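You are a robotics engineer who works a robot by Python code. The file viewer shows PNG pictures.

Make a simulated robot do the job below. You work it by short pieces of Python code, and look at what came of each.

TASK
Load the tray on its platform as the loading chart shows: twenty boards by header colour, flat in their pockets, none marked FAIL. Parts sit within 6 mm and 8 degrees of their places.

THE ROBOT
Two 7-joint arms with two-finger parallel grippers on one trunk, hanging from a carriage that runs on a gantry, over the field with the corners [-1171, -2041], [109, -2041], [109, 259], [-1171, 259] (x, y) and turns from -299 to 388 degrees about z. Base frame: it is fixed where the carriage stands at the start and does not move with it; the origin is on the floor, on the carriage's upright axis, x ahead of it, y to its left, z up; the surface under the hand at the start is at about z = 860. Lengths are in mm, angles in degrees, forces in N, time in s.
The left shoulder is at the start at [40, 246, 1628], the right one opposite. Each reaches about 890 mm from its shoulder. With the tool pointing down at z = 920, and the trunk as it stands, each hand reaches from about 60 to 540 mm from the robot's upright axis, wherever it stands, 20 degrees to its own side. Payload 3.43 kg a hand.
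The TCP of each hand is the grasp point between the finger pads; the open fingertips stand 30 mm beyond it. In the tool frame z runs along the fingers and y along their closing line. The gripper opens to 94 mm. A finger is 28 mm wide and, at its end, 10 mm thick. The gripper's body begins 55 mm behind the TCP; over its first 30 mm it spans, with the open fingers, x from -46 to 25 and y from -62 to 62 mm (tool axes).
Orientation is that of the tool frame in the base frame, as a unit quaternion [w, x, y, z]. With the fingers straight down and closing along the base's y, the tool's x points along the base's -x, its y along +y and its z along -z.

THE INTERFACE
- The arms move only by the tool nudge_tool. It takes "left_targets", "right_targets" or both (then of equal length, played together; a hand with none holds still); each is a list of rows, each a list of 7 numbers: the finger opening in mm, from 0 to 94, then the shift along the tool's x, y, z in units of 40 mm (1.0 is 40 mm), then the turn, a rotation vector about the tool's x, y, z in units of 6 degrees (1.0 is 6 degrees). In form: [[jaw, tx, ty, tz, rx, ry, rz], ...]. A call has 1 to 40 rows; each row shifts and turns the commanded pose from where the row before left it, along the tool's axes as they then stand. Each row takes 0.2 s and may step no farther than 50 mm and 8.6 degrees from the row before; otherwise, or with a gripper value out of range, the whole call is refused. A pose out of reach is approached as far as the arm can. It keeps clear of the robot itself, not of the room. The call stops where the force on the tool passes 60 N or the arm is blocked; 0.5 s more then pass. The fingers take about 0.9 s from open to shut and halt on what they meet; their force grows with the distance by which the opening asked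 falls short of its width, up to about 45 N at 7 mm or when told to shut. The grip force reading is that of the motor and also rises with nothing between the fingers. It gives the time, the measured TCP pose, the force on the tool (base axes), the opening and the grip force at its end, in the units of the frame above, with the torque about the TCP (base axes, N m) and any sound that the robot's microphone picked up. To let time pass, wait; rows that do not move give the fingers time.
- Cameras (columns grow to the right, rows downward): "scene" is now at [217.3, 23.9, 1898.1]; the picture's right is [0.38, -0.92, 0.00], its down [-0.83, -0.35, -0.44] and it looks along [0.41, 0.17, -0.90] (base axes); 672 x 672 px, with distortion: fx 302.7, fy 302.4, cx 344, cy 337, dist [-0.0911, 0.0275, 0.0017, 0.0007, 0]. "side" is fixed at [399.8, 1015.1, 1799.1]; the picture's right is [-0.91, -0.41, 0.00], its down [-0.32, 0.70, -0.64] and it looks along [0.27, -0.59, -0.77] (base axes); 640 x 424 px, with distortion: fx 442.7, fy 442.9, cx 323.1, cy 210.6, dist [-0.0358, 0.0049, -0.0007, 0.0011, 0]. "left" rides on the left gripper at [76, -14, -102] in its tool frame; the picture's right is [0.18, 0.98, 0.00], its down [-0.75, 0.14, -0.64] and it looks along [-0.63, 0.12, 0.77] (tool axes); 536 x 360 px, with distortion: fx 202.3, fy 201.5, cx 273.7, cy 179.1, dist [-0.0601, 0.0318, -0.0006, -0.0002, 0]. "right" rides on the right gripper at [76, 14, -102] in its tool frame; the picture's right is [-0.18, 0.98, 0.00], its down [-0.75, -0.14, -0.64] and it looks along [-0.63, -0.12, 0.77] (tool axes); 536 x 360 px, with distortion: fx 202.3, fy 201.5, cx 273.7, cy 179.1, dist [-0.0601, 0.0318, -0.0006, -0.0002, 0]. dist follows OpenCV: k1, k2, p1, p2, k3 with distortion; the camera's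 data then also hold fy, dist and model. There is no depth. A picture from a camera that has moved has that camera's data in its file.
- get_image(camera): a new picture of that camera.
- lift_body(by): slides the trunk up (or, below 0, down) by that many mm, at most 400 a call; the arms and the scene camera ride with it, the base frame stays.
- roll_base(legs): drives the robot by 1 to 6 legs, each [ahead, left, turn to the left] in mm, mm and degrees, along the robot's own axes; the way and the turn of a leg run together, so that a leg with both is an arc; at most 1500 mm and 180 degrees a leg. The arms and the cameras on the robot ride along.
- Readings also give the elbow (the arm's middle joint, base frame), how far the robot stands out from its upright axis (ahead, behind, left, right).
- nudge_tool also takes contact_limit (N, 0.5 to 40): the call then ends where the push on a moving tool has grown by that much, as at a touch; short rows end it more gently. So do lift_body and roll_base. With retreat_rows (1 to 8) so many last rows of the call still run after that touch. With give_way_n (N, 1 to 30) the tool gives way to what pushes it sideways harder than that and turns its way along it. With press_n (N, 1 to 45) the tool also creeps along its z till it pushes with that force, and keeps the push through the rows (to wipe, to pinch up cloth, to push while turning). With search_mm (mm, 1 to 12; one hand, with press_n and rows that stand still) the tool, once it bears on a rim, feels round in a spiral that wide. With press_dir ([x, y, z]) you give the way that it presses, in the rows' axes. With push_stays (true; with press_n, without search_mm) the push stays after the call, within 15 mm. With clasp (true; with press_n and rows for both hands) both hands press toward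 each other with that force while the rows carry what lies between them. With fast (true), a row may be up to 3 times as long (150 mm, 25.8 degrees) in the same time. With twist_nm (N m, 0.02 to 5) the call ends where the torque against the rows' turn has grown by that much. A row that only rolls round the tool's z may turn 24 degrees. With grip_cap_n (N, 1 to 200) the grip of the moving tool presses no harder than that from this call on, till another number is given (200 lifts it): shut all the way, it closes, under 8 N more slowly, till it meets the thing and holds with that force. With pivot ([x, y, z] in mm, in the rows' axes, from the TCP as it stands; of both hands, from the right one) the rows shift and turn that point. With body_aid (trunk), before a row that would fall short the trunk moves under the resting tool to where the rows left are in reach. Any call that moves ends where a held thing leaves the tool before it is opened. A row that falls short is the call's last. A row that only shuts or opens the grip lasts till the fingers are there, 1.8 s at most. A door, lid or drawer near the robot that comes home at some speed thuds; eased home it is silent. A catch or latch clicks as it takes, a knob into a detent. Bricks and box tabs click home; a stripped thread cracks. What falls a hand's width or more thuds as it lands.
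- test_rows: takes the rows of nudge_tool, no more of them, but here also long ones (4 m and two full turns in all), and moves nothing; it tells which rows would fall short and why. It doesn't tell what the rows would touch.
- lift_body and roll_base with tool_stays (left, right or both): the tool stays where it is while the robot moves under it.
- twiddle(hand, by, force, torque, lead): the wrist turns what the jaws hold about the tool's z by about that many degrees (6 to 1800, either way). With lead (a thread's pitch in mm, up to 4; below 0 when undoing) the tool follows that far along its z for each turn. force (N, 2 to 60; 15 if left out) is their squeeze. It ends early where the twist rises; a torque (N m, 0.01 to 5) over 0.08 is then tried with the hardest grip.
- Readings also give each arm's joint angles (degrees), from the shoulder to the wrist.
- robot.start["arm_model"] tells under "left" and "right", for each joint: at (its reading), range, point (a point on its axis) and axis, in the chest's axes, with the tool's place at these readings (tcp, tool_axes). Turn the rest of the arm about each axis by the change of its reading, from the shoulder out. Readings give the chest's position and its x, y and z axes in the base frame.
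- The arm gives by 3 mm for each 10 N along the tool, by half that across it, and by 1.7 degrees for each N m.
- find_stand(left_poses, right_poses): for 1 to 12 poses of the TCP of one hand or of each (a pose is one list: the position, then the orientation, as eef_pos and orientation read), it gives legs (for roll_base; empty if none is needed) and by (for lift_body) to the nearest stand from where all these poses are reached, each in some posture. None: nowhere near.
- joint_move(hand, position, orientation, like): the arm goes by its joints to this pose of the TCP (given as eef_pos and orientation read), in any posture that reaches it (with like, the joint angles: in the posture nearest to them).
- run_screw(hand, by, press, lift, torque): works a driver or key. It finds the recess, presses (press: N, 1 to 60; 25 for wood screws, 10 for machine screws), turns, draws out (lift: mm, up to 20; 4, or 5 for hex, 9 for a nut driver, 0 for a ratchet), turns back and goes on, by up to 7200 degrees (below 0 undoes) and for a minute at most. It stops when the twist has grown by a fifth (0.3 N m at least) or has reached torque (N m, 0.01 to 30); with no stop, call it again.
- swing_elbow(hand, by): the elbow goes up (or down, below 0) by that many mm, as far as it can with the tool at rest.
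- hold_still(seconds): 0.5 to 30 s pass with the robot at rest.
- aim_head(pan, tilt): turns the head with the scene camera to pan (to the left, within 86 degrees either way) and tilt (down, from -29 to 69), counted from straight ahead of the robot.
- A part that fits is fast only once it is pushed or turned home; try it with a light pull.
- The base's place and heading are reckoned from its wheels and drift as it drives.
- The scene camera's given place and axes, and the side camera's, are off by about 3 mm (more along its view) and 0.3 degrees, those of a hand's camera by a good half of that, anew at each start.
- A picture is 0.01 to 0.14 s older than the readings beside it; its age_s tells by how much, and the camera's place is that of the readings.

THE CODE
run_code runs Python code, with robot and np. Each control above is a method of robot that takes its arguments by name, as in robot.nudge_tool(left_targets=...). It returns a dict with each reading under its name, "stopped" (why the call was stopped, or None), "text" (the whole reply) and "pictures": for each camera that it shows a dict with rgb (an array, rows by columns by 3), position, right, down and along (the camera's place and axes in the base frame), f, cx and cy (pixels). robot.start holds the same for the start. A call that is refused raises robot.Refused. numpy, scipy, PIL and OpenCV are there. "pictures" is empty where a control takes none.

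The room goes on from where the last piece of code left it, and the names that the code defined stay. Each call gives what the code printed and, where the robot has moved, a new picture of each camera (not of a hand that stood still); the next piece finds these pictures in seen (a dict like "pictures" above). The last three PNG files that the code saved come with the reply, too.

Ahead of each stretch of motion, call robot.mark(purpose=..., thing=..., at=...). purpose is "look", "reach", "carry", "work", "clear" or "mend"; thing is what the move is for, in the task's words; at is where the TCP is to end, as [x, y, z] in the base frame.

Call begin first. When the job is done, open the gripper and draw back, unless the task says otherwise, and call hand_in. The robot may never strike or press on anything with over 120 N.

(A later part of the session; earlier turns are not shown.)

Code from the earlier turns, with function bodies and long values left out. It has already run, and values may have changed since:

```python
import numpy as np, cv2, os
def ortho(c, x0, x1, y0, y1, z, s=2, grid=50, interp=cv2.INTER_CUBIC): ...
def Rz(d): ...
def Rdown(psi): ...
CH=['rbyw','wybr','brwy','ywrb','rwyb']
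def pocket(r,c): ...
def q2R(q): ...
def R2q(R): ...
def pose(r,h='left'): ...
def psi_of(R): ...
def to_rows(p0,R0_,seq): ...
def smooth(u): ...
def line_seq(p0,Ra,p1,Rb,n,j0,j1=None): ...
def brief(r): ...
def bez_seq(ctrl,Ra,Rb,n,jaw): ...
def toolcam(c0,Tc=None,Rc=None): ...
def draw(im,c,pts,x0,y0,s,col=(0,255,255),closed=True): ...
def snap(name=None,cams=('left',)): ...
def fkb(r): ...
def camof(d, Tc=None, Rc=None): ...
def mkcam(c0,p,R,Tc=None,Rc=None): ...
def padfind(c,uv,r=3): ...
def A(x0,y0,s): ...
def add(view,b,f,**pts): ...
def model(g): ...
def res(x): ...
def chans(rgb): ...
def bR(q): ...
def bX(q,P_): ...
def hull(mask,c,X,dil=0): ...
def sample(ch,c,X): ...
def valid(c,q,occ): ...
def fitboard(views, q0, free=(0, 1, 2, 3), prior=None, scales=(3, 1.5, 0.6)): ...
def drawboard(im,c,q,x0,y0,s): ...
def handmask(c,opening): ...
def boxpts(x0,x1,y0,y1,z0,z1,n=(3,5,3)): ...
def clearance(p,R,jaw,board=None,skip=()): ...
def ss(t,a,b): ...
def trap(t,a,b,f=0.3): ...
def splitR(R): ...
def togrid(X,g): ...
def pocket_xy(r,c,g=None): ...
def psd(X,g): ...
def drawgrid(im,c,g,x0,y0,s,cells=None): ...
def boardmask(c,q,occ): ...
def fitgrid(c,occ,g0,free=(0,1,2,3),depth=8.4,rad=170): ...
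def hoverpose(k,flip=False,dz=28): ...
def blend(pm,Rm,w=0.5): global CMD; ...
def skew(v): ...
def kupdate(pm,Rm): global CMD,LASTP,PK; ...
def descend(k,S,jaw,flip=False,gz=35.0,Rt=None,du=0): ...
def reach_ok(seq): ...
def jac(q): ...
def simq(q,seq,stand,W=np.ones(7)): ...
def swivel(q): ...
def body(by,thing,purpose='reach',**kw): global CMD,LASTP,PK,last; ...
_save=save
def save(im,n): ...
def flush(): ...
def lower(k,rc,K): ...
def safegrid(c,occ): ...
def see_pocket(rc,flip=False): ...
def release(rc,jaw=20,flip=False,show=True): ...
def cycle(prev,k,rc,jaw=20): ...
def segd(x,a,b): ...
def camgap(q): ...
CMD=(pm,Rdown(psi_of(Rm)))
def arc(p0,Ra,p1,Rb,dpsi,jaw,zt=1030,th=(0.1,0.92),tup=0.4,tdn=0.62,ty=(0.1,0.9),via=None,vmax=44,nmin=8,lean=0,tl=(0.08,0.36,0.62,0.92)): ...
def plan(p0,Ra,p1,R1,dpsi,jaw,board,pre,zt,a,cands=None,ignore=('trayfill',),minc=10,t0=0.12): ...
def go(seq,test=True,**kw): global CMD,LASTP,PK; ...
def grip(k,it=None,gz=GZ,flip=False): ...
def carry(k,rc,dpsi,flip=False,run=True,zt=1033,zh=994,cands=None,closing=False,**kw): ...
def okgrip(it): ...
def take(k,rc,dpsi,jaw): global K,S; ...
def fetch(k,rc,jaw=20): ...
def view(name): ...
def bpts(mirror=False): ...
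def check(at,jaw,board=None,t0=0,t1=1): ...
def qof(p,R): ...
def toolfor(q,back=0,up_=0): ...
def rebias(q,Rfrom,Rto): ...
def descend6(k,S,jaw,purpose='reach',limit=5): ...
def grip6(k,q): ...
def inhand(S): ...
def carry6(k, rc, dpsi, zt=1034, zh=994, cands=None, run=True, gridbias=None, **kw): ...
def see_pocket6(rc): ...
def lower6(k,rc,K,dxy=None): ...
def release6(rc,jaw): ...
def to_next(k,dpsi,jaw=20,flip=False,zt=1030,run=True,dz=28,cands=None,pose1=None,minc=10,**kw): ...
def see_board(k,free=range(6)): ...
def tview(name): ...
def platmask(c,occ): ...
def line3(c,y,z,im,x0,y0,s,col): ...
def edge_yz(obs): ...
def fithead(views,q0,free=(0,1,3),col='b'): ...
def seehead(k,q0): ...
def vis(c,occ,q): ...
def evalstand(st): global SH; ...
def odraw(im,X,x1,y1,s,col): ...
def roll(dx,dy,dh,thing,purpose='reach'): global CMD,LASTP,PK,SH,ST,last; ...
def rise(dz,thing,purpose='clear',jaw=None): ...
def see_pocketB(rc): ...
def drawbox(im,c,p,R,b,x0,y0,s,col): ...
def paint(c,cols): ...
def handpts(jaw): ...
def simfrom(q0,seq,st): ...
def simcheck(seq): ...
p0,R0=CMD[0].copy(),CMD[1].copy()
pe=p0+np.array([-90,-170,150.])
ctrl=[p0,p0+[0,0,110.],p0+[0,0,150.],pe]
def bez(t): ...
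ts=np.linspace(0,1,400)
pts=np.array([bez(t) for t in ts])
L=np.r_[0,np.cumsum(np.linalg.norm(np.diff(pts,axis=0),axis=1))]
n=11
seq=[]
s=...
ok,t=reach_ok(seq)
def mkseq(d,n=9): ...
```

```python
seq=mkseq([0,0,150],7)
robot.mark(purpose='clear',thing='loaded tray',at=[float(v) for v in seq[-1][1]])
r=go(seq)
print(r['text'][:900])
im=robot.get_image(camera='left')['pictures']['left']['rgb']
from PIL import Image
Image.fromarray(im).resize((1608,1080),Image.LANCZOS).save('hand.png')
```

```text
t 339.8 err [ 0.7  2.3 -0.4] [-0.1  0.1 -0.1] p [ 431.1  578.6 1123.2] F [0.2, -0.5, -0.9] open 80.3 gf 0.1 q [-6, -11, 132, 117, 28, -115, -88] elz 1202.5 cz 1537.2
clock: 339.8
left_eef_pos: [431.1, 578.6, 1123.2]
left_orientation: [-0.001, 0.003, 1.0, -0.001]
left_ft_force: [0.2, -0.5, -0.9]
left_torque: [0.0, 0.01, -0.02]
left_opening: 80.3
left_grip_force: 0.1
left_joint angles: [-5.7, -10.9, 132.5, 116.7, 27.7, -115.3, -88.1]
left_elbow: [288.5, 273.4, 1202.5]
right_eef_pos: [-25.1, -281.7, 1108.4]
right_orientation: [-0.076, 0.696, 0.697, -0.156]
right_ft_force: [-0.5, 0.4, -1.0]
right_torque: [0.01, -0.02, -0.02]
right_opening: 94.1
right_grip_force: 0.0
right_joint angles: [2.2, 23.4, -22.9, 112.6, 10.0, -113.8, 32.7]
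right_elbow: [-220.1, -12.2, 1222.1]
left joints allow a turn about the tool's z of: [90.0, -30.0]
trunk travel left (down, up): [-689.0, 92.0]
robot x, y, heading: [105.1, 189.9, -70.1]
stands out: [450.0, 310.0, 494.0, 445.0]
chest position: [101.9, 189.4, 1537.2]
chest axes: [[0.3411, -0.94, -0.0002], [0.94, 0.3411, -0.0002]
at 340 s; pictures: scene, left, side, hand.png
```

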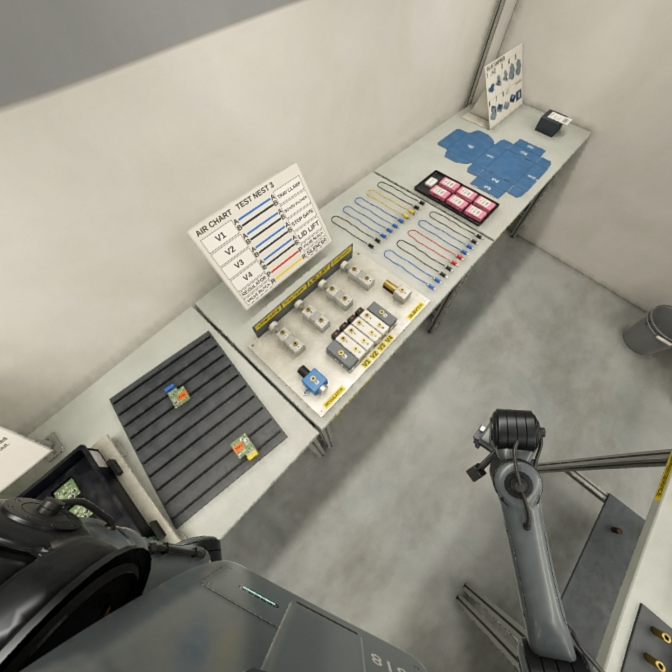

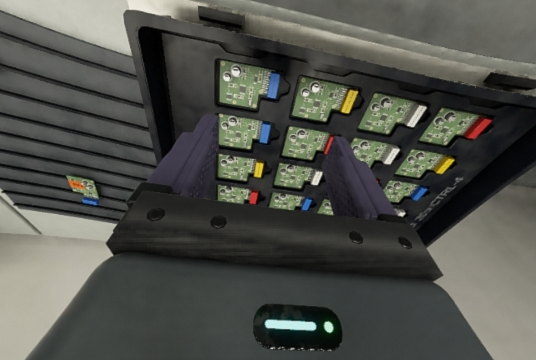

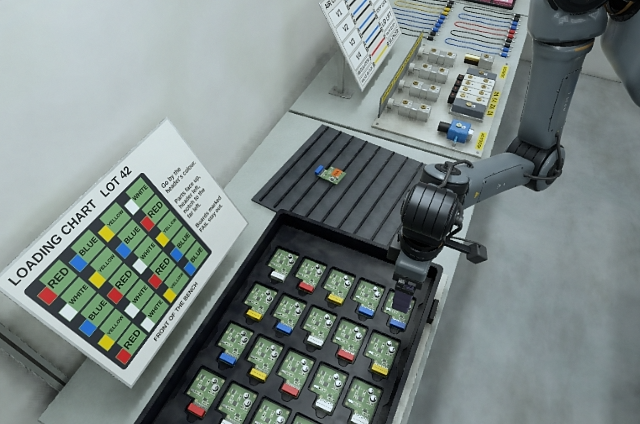

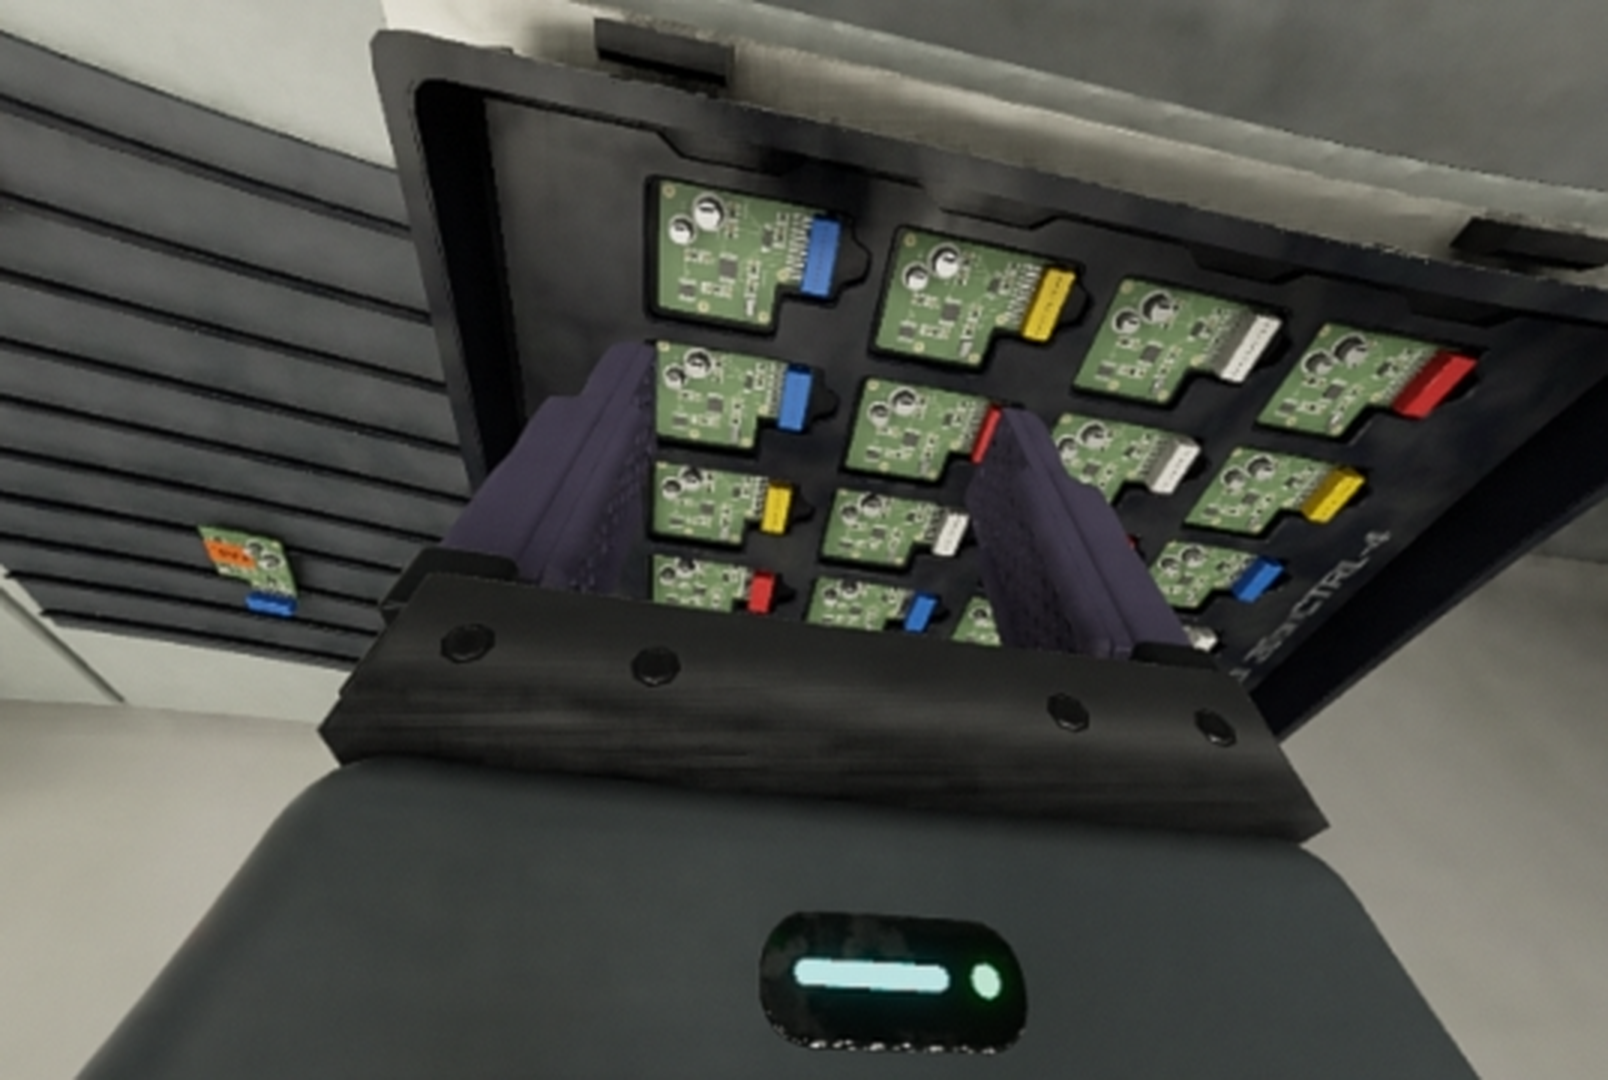

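```python
S=robot.get_image(camera='side')['pictures']['side']
im=Image.fromarray(S['rgb'])
im.crop((130,200,450,424)).resize((1600,1120),Image.LANCZOS).save('tray.png')
im.crop((0,110,260,400)).resize((1040,1160),Image.LANCZOS).save('chart.png')
try:
    o=ortho(S,370,800,400,1000,940,2.2)
    print(type(o))
    if o is not None: _save(o,'ortho.png')
except Exception as e: print(e)
print(CH)
```

```text
<class 'numpy.ndarray'>
['rbyw', 'wybr', 'brwy', 'ywrb', 'rwyb']
at 340 s; pictures: tray.png, chart.png, ortho.png
```

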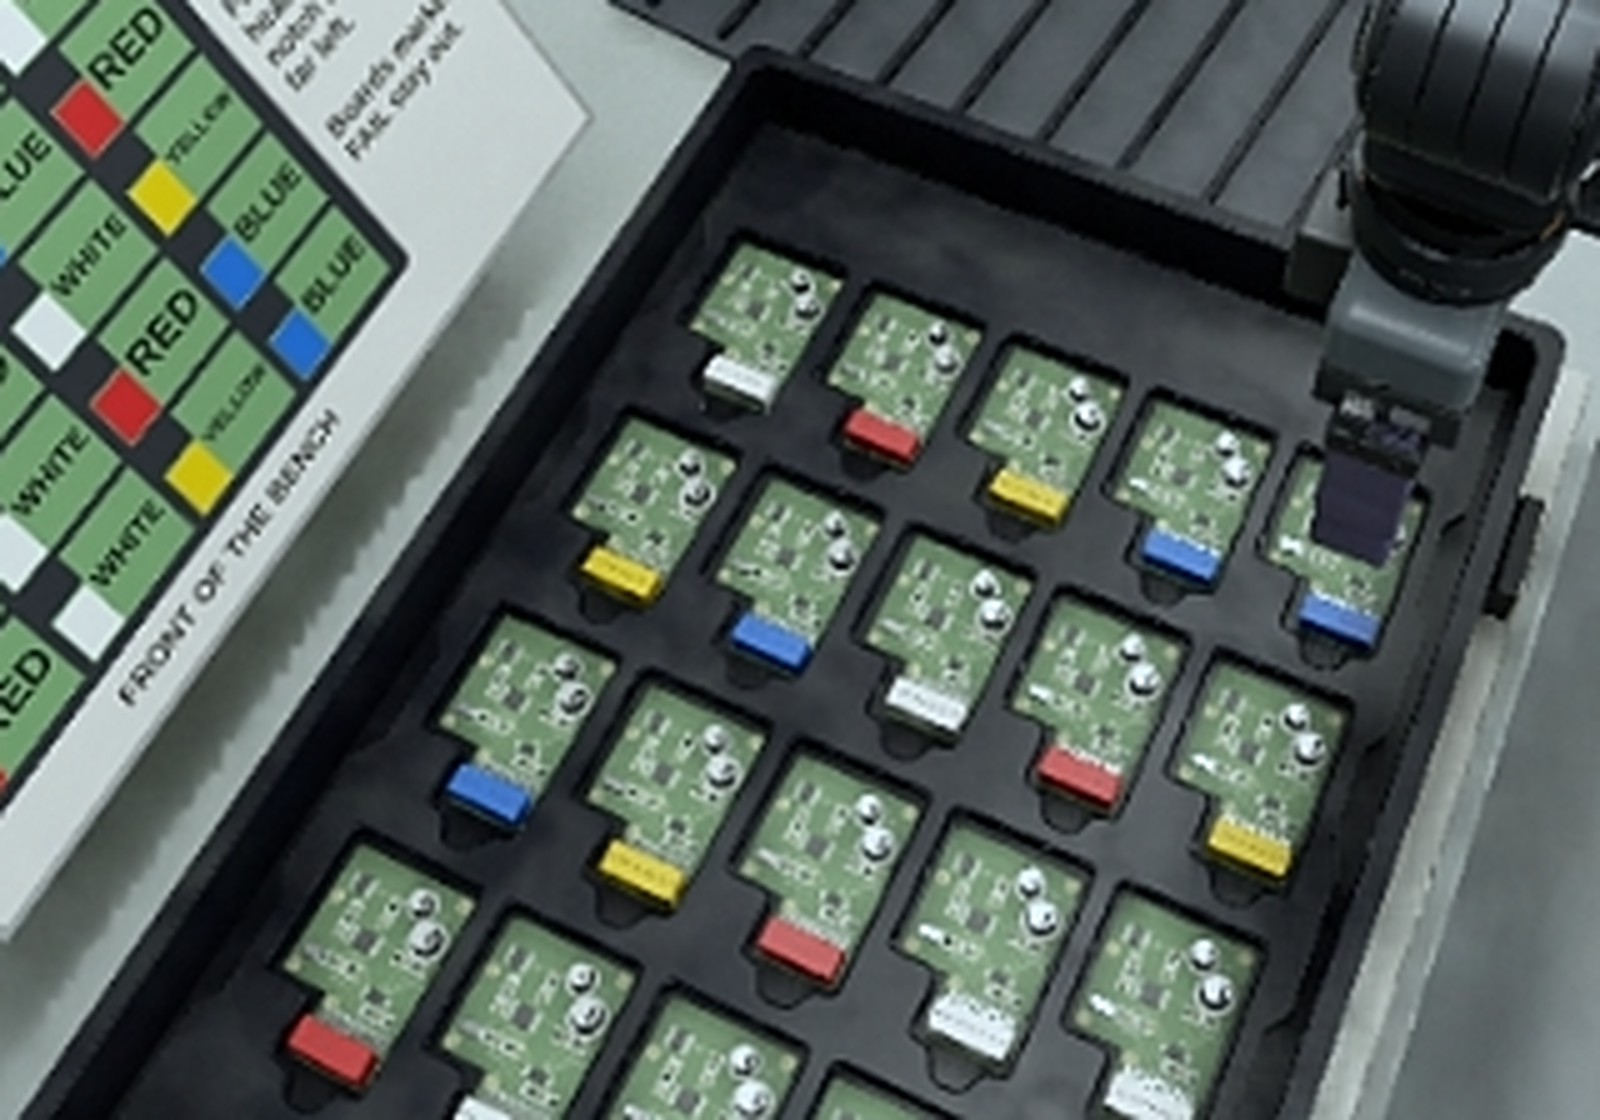

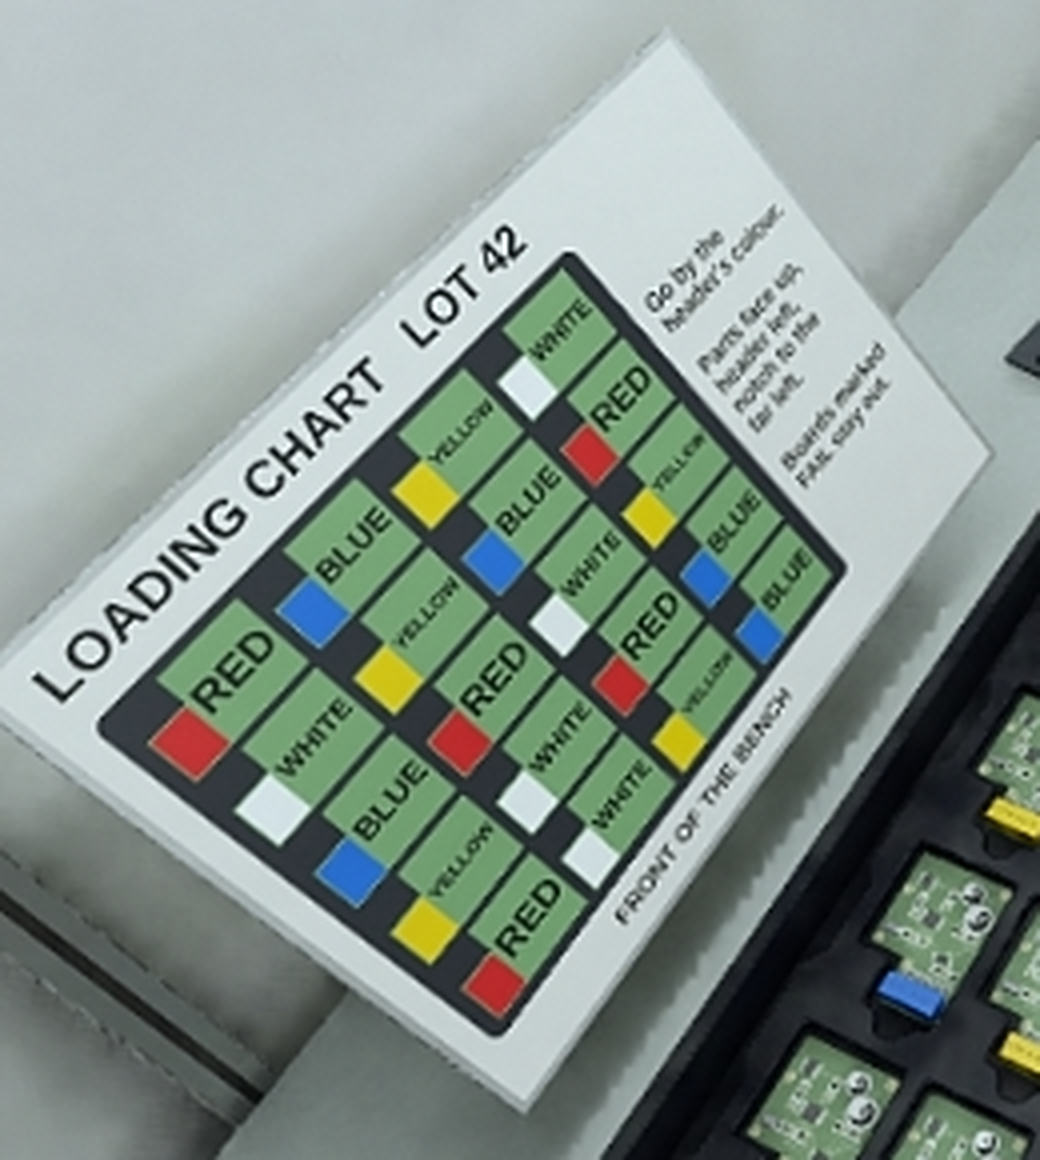

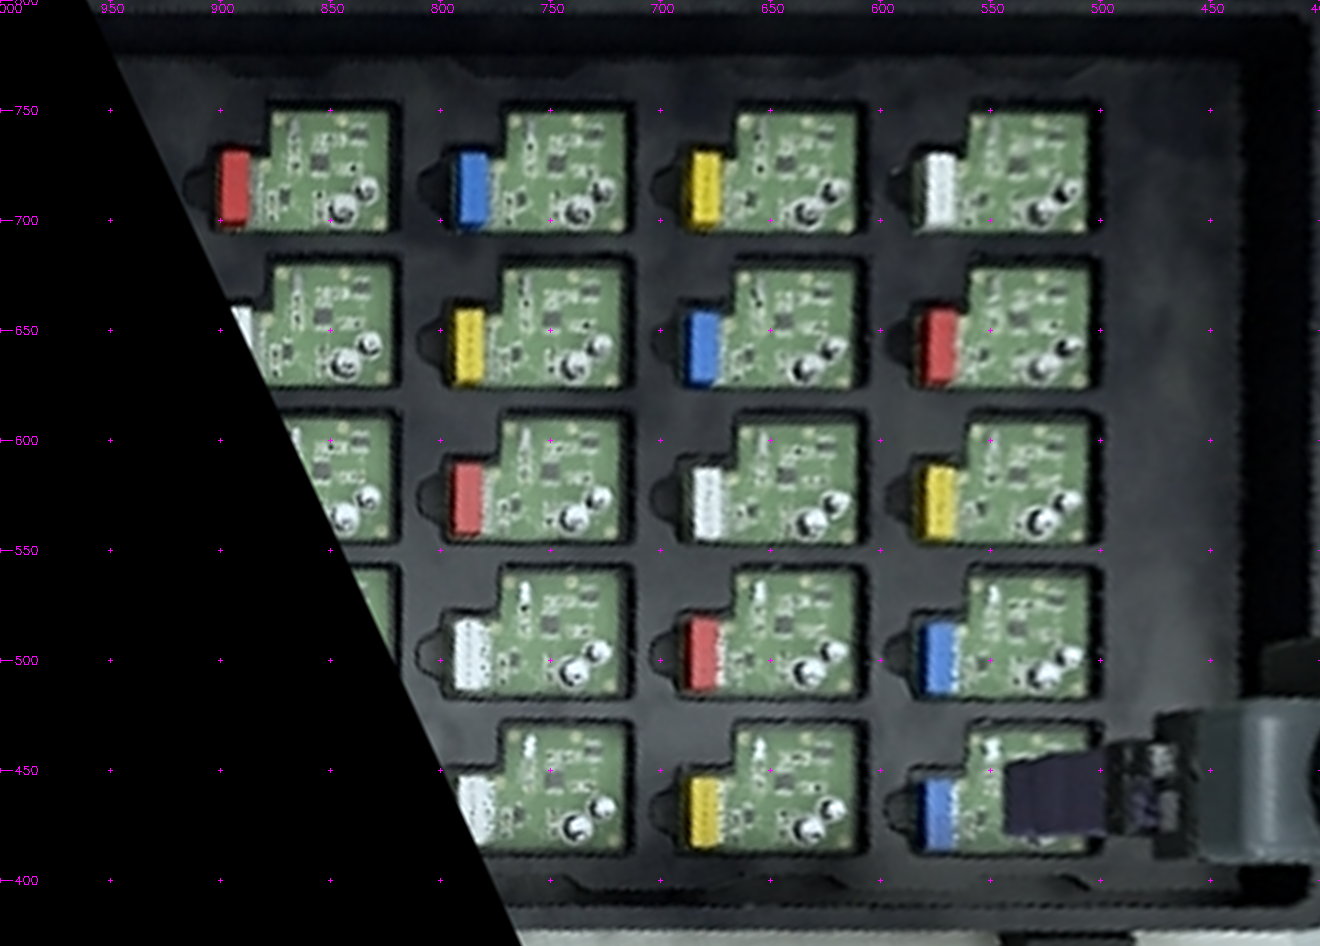

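Request:
hand_in()

```text
Handed in.
```

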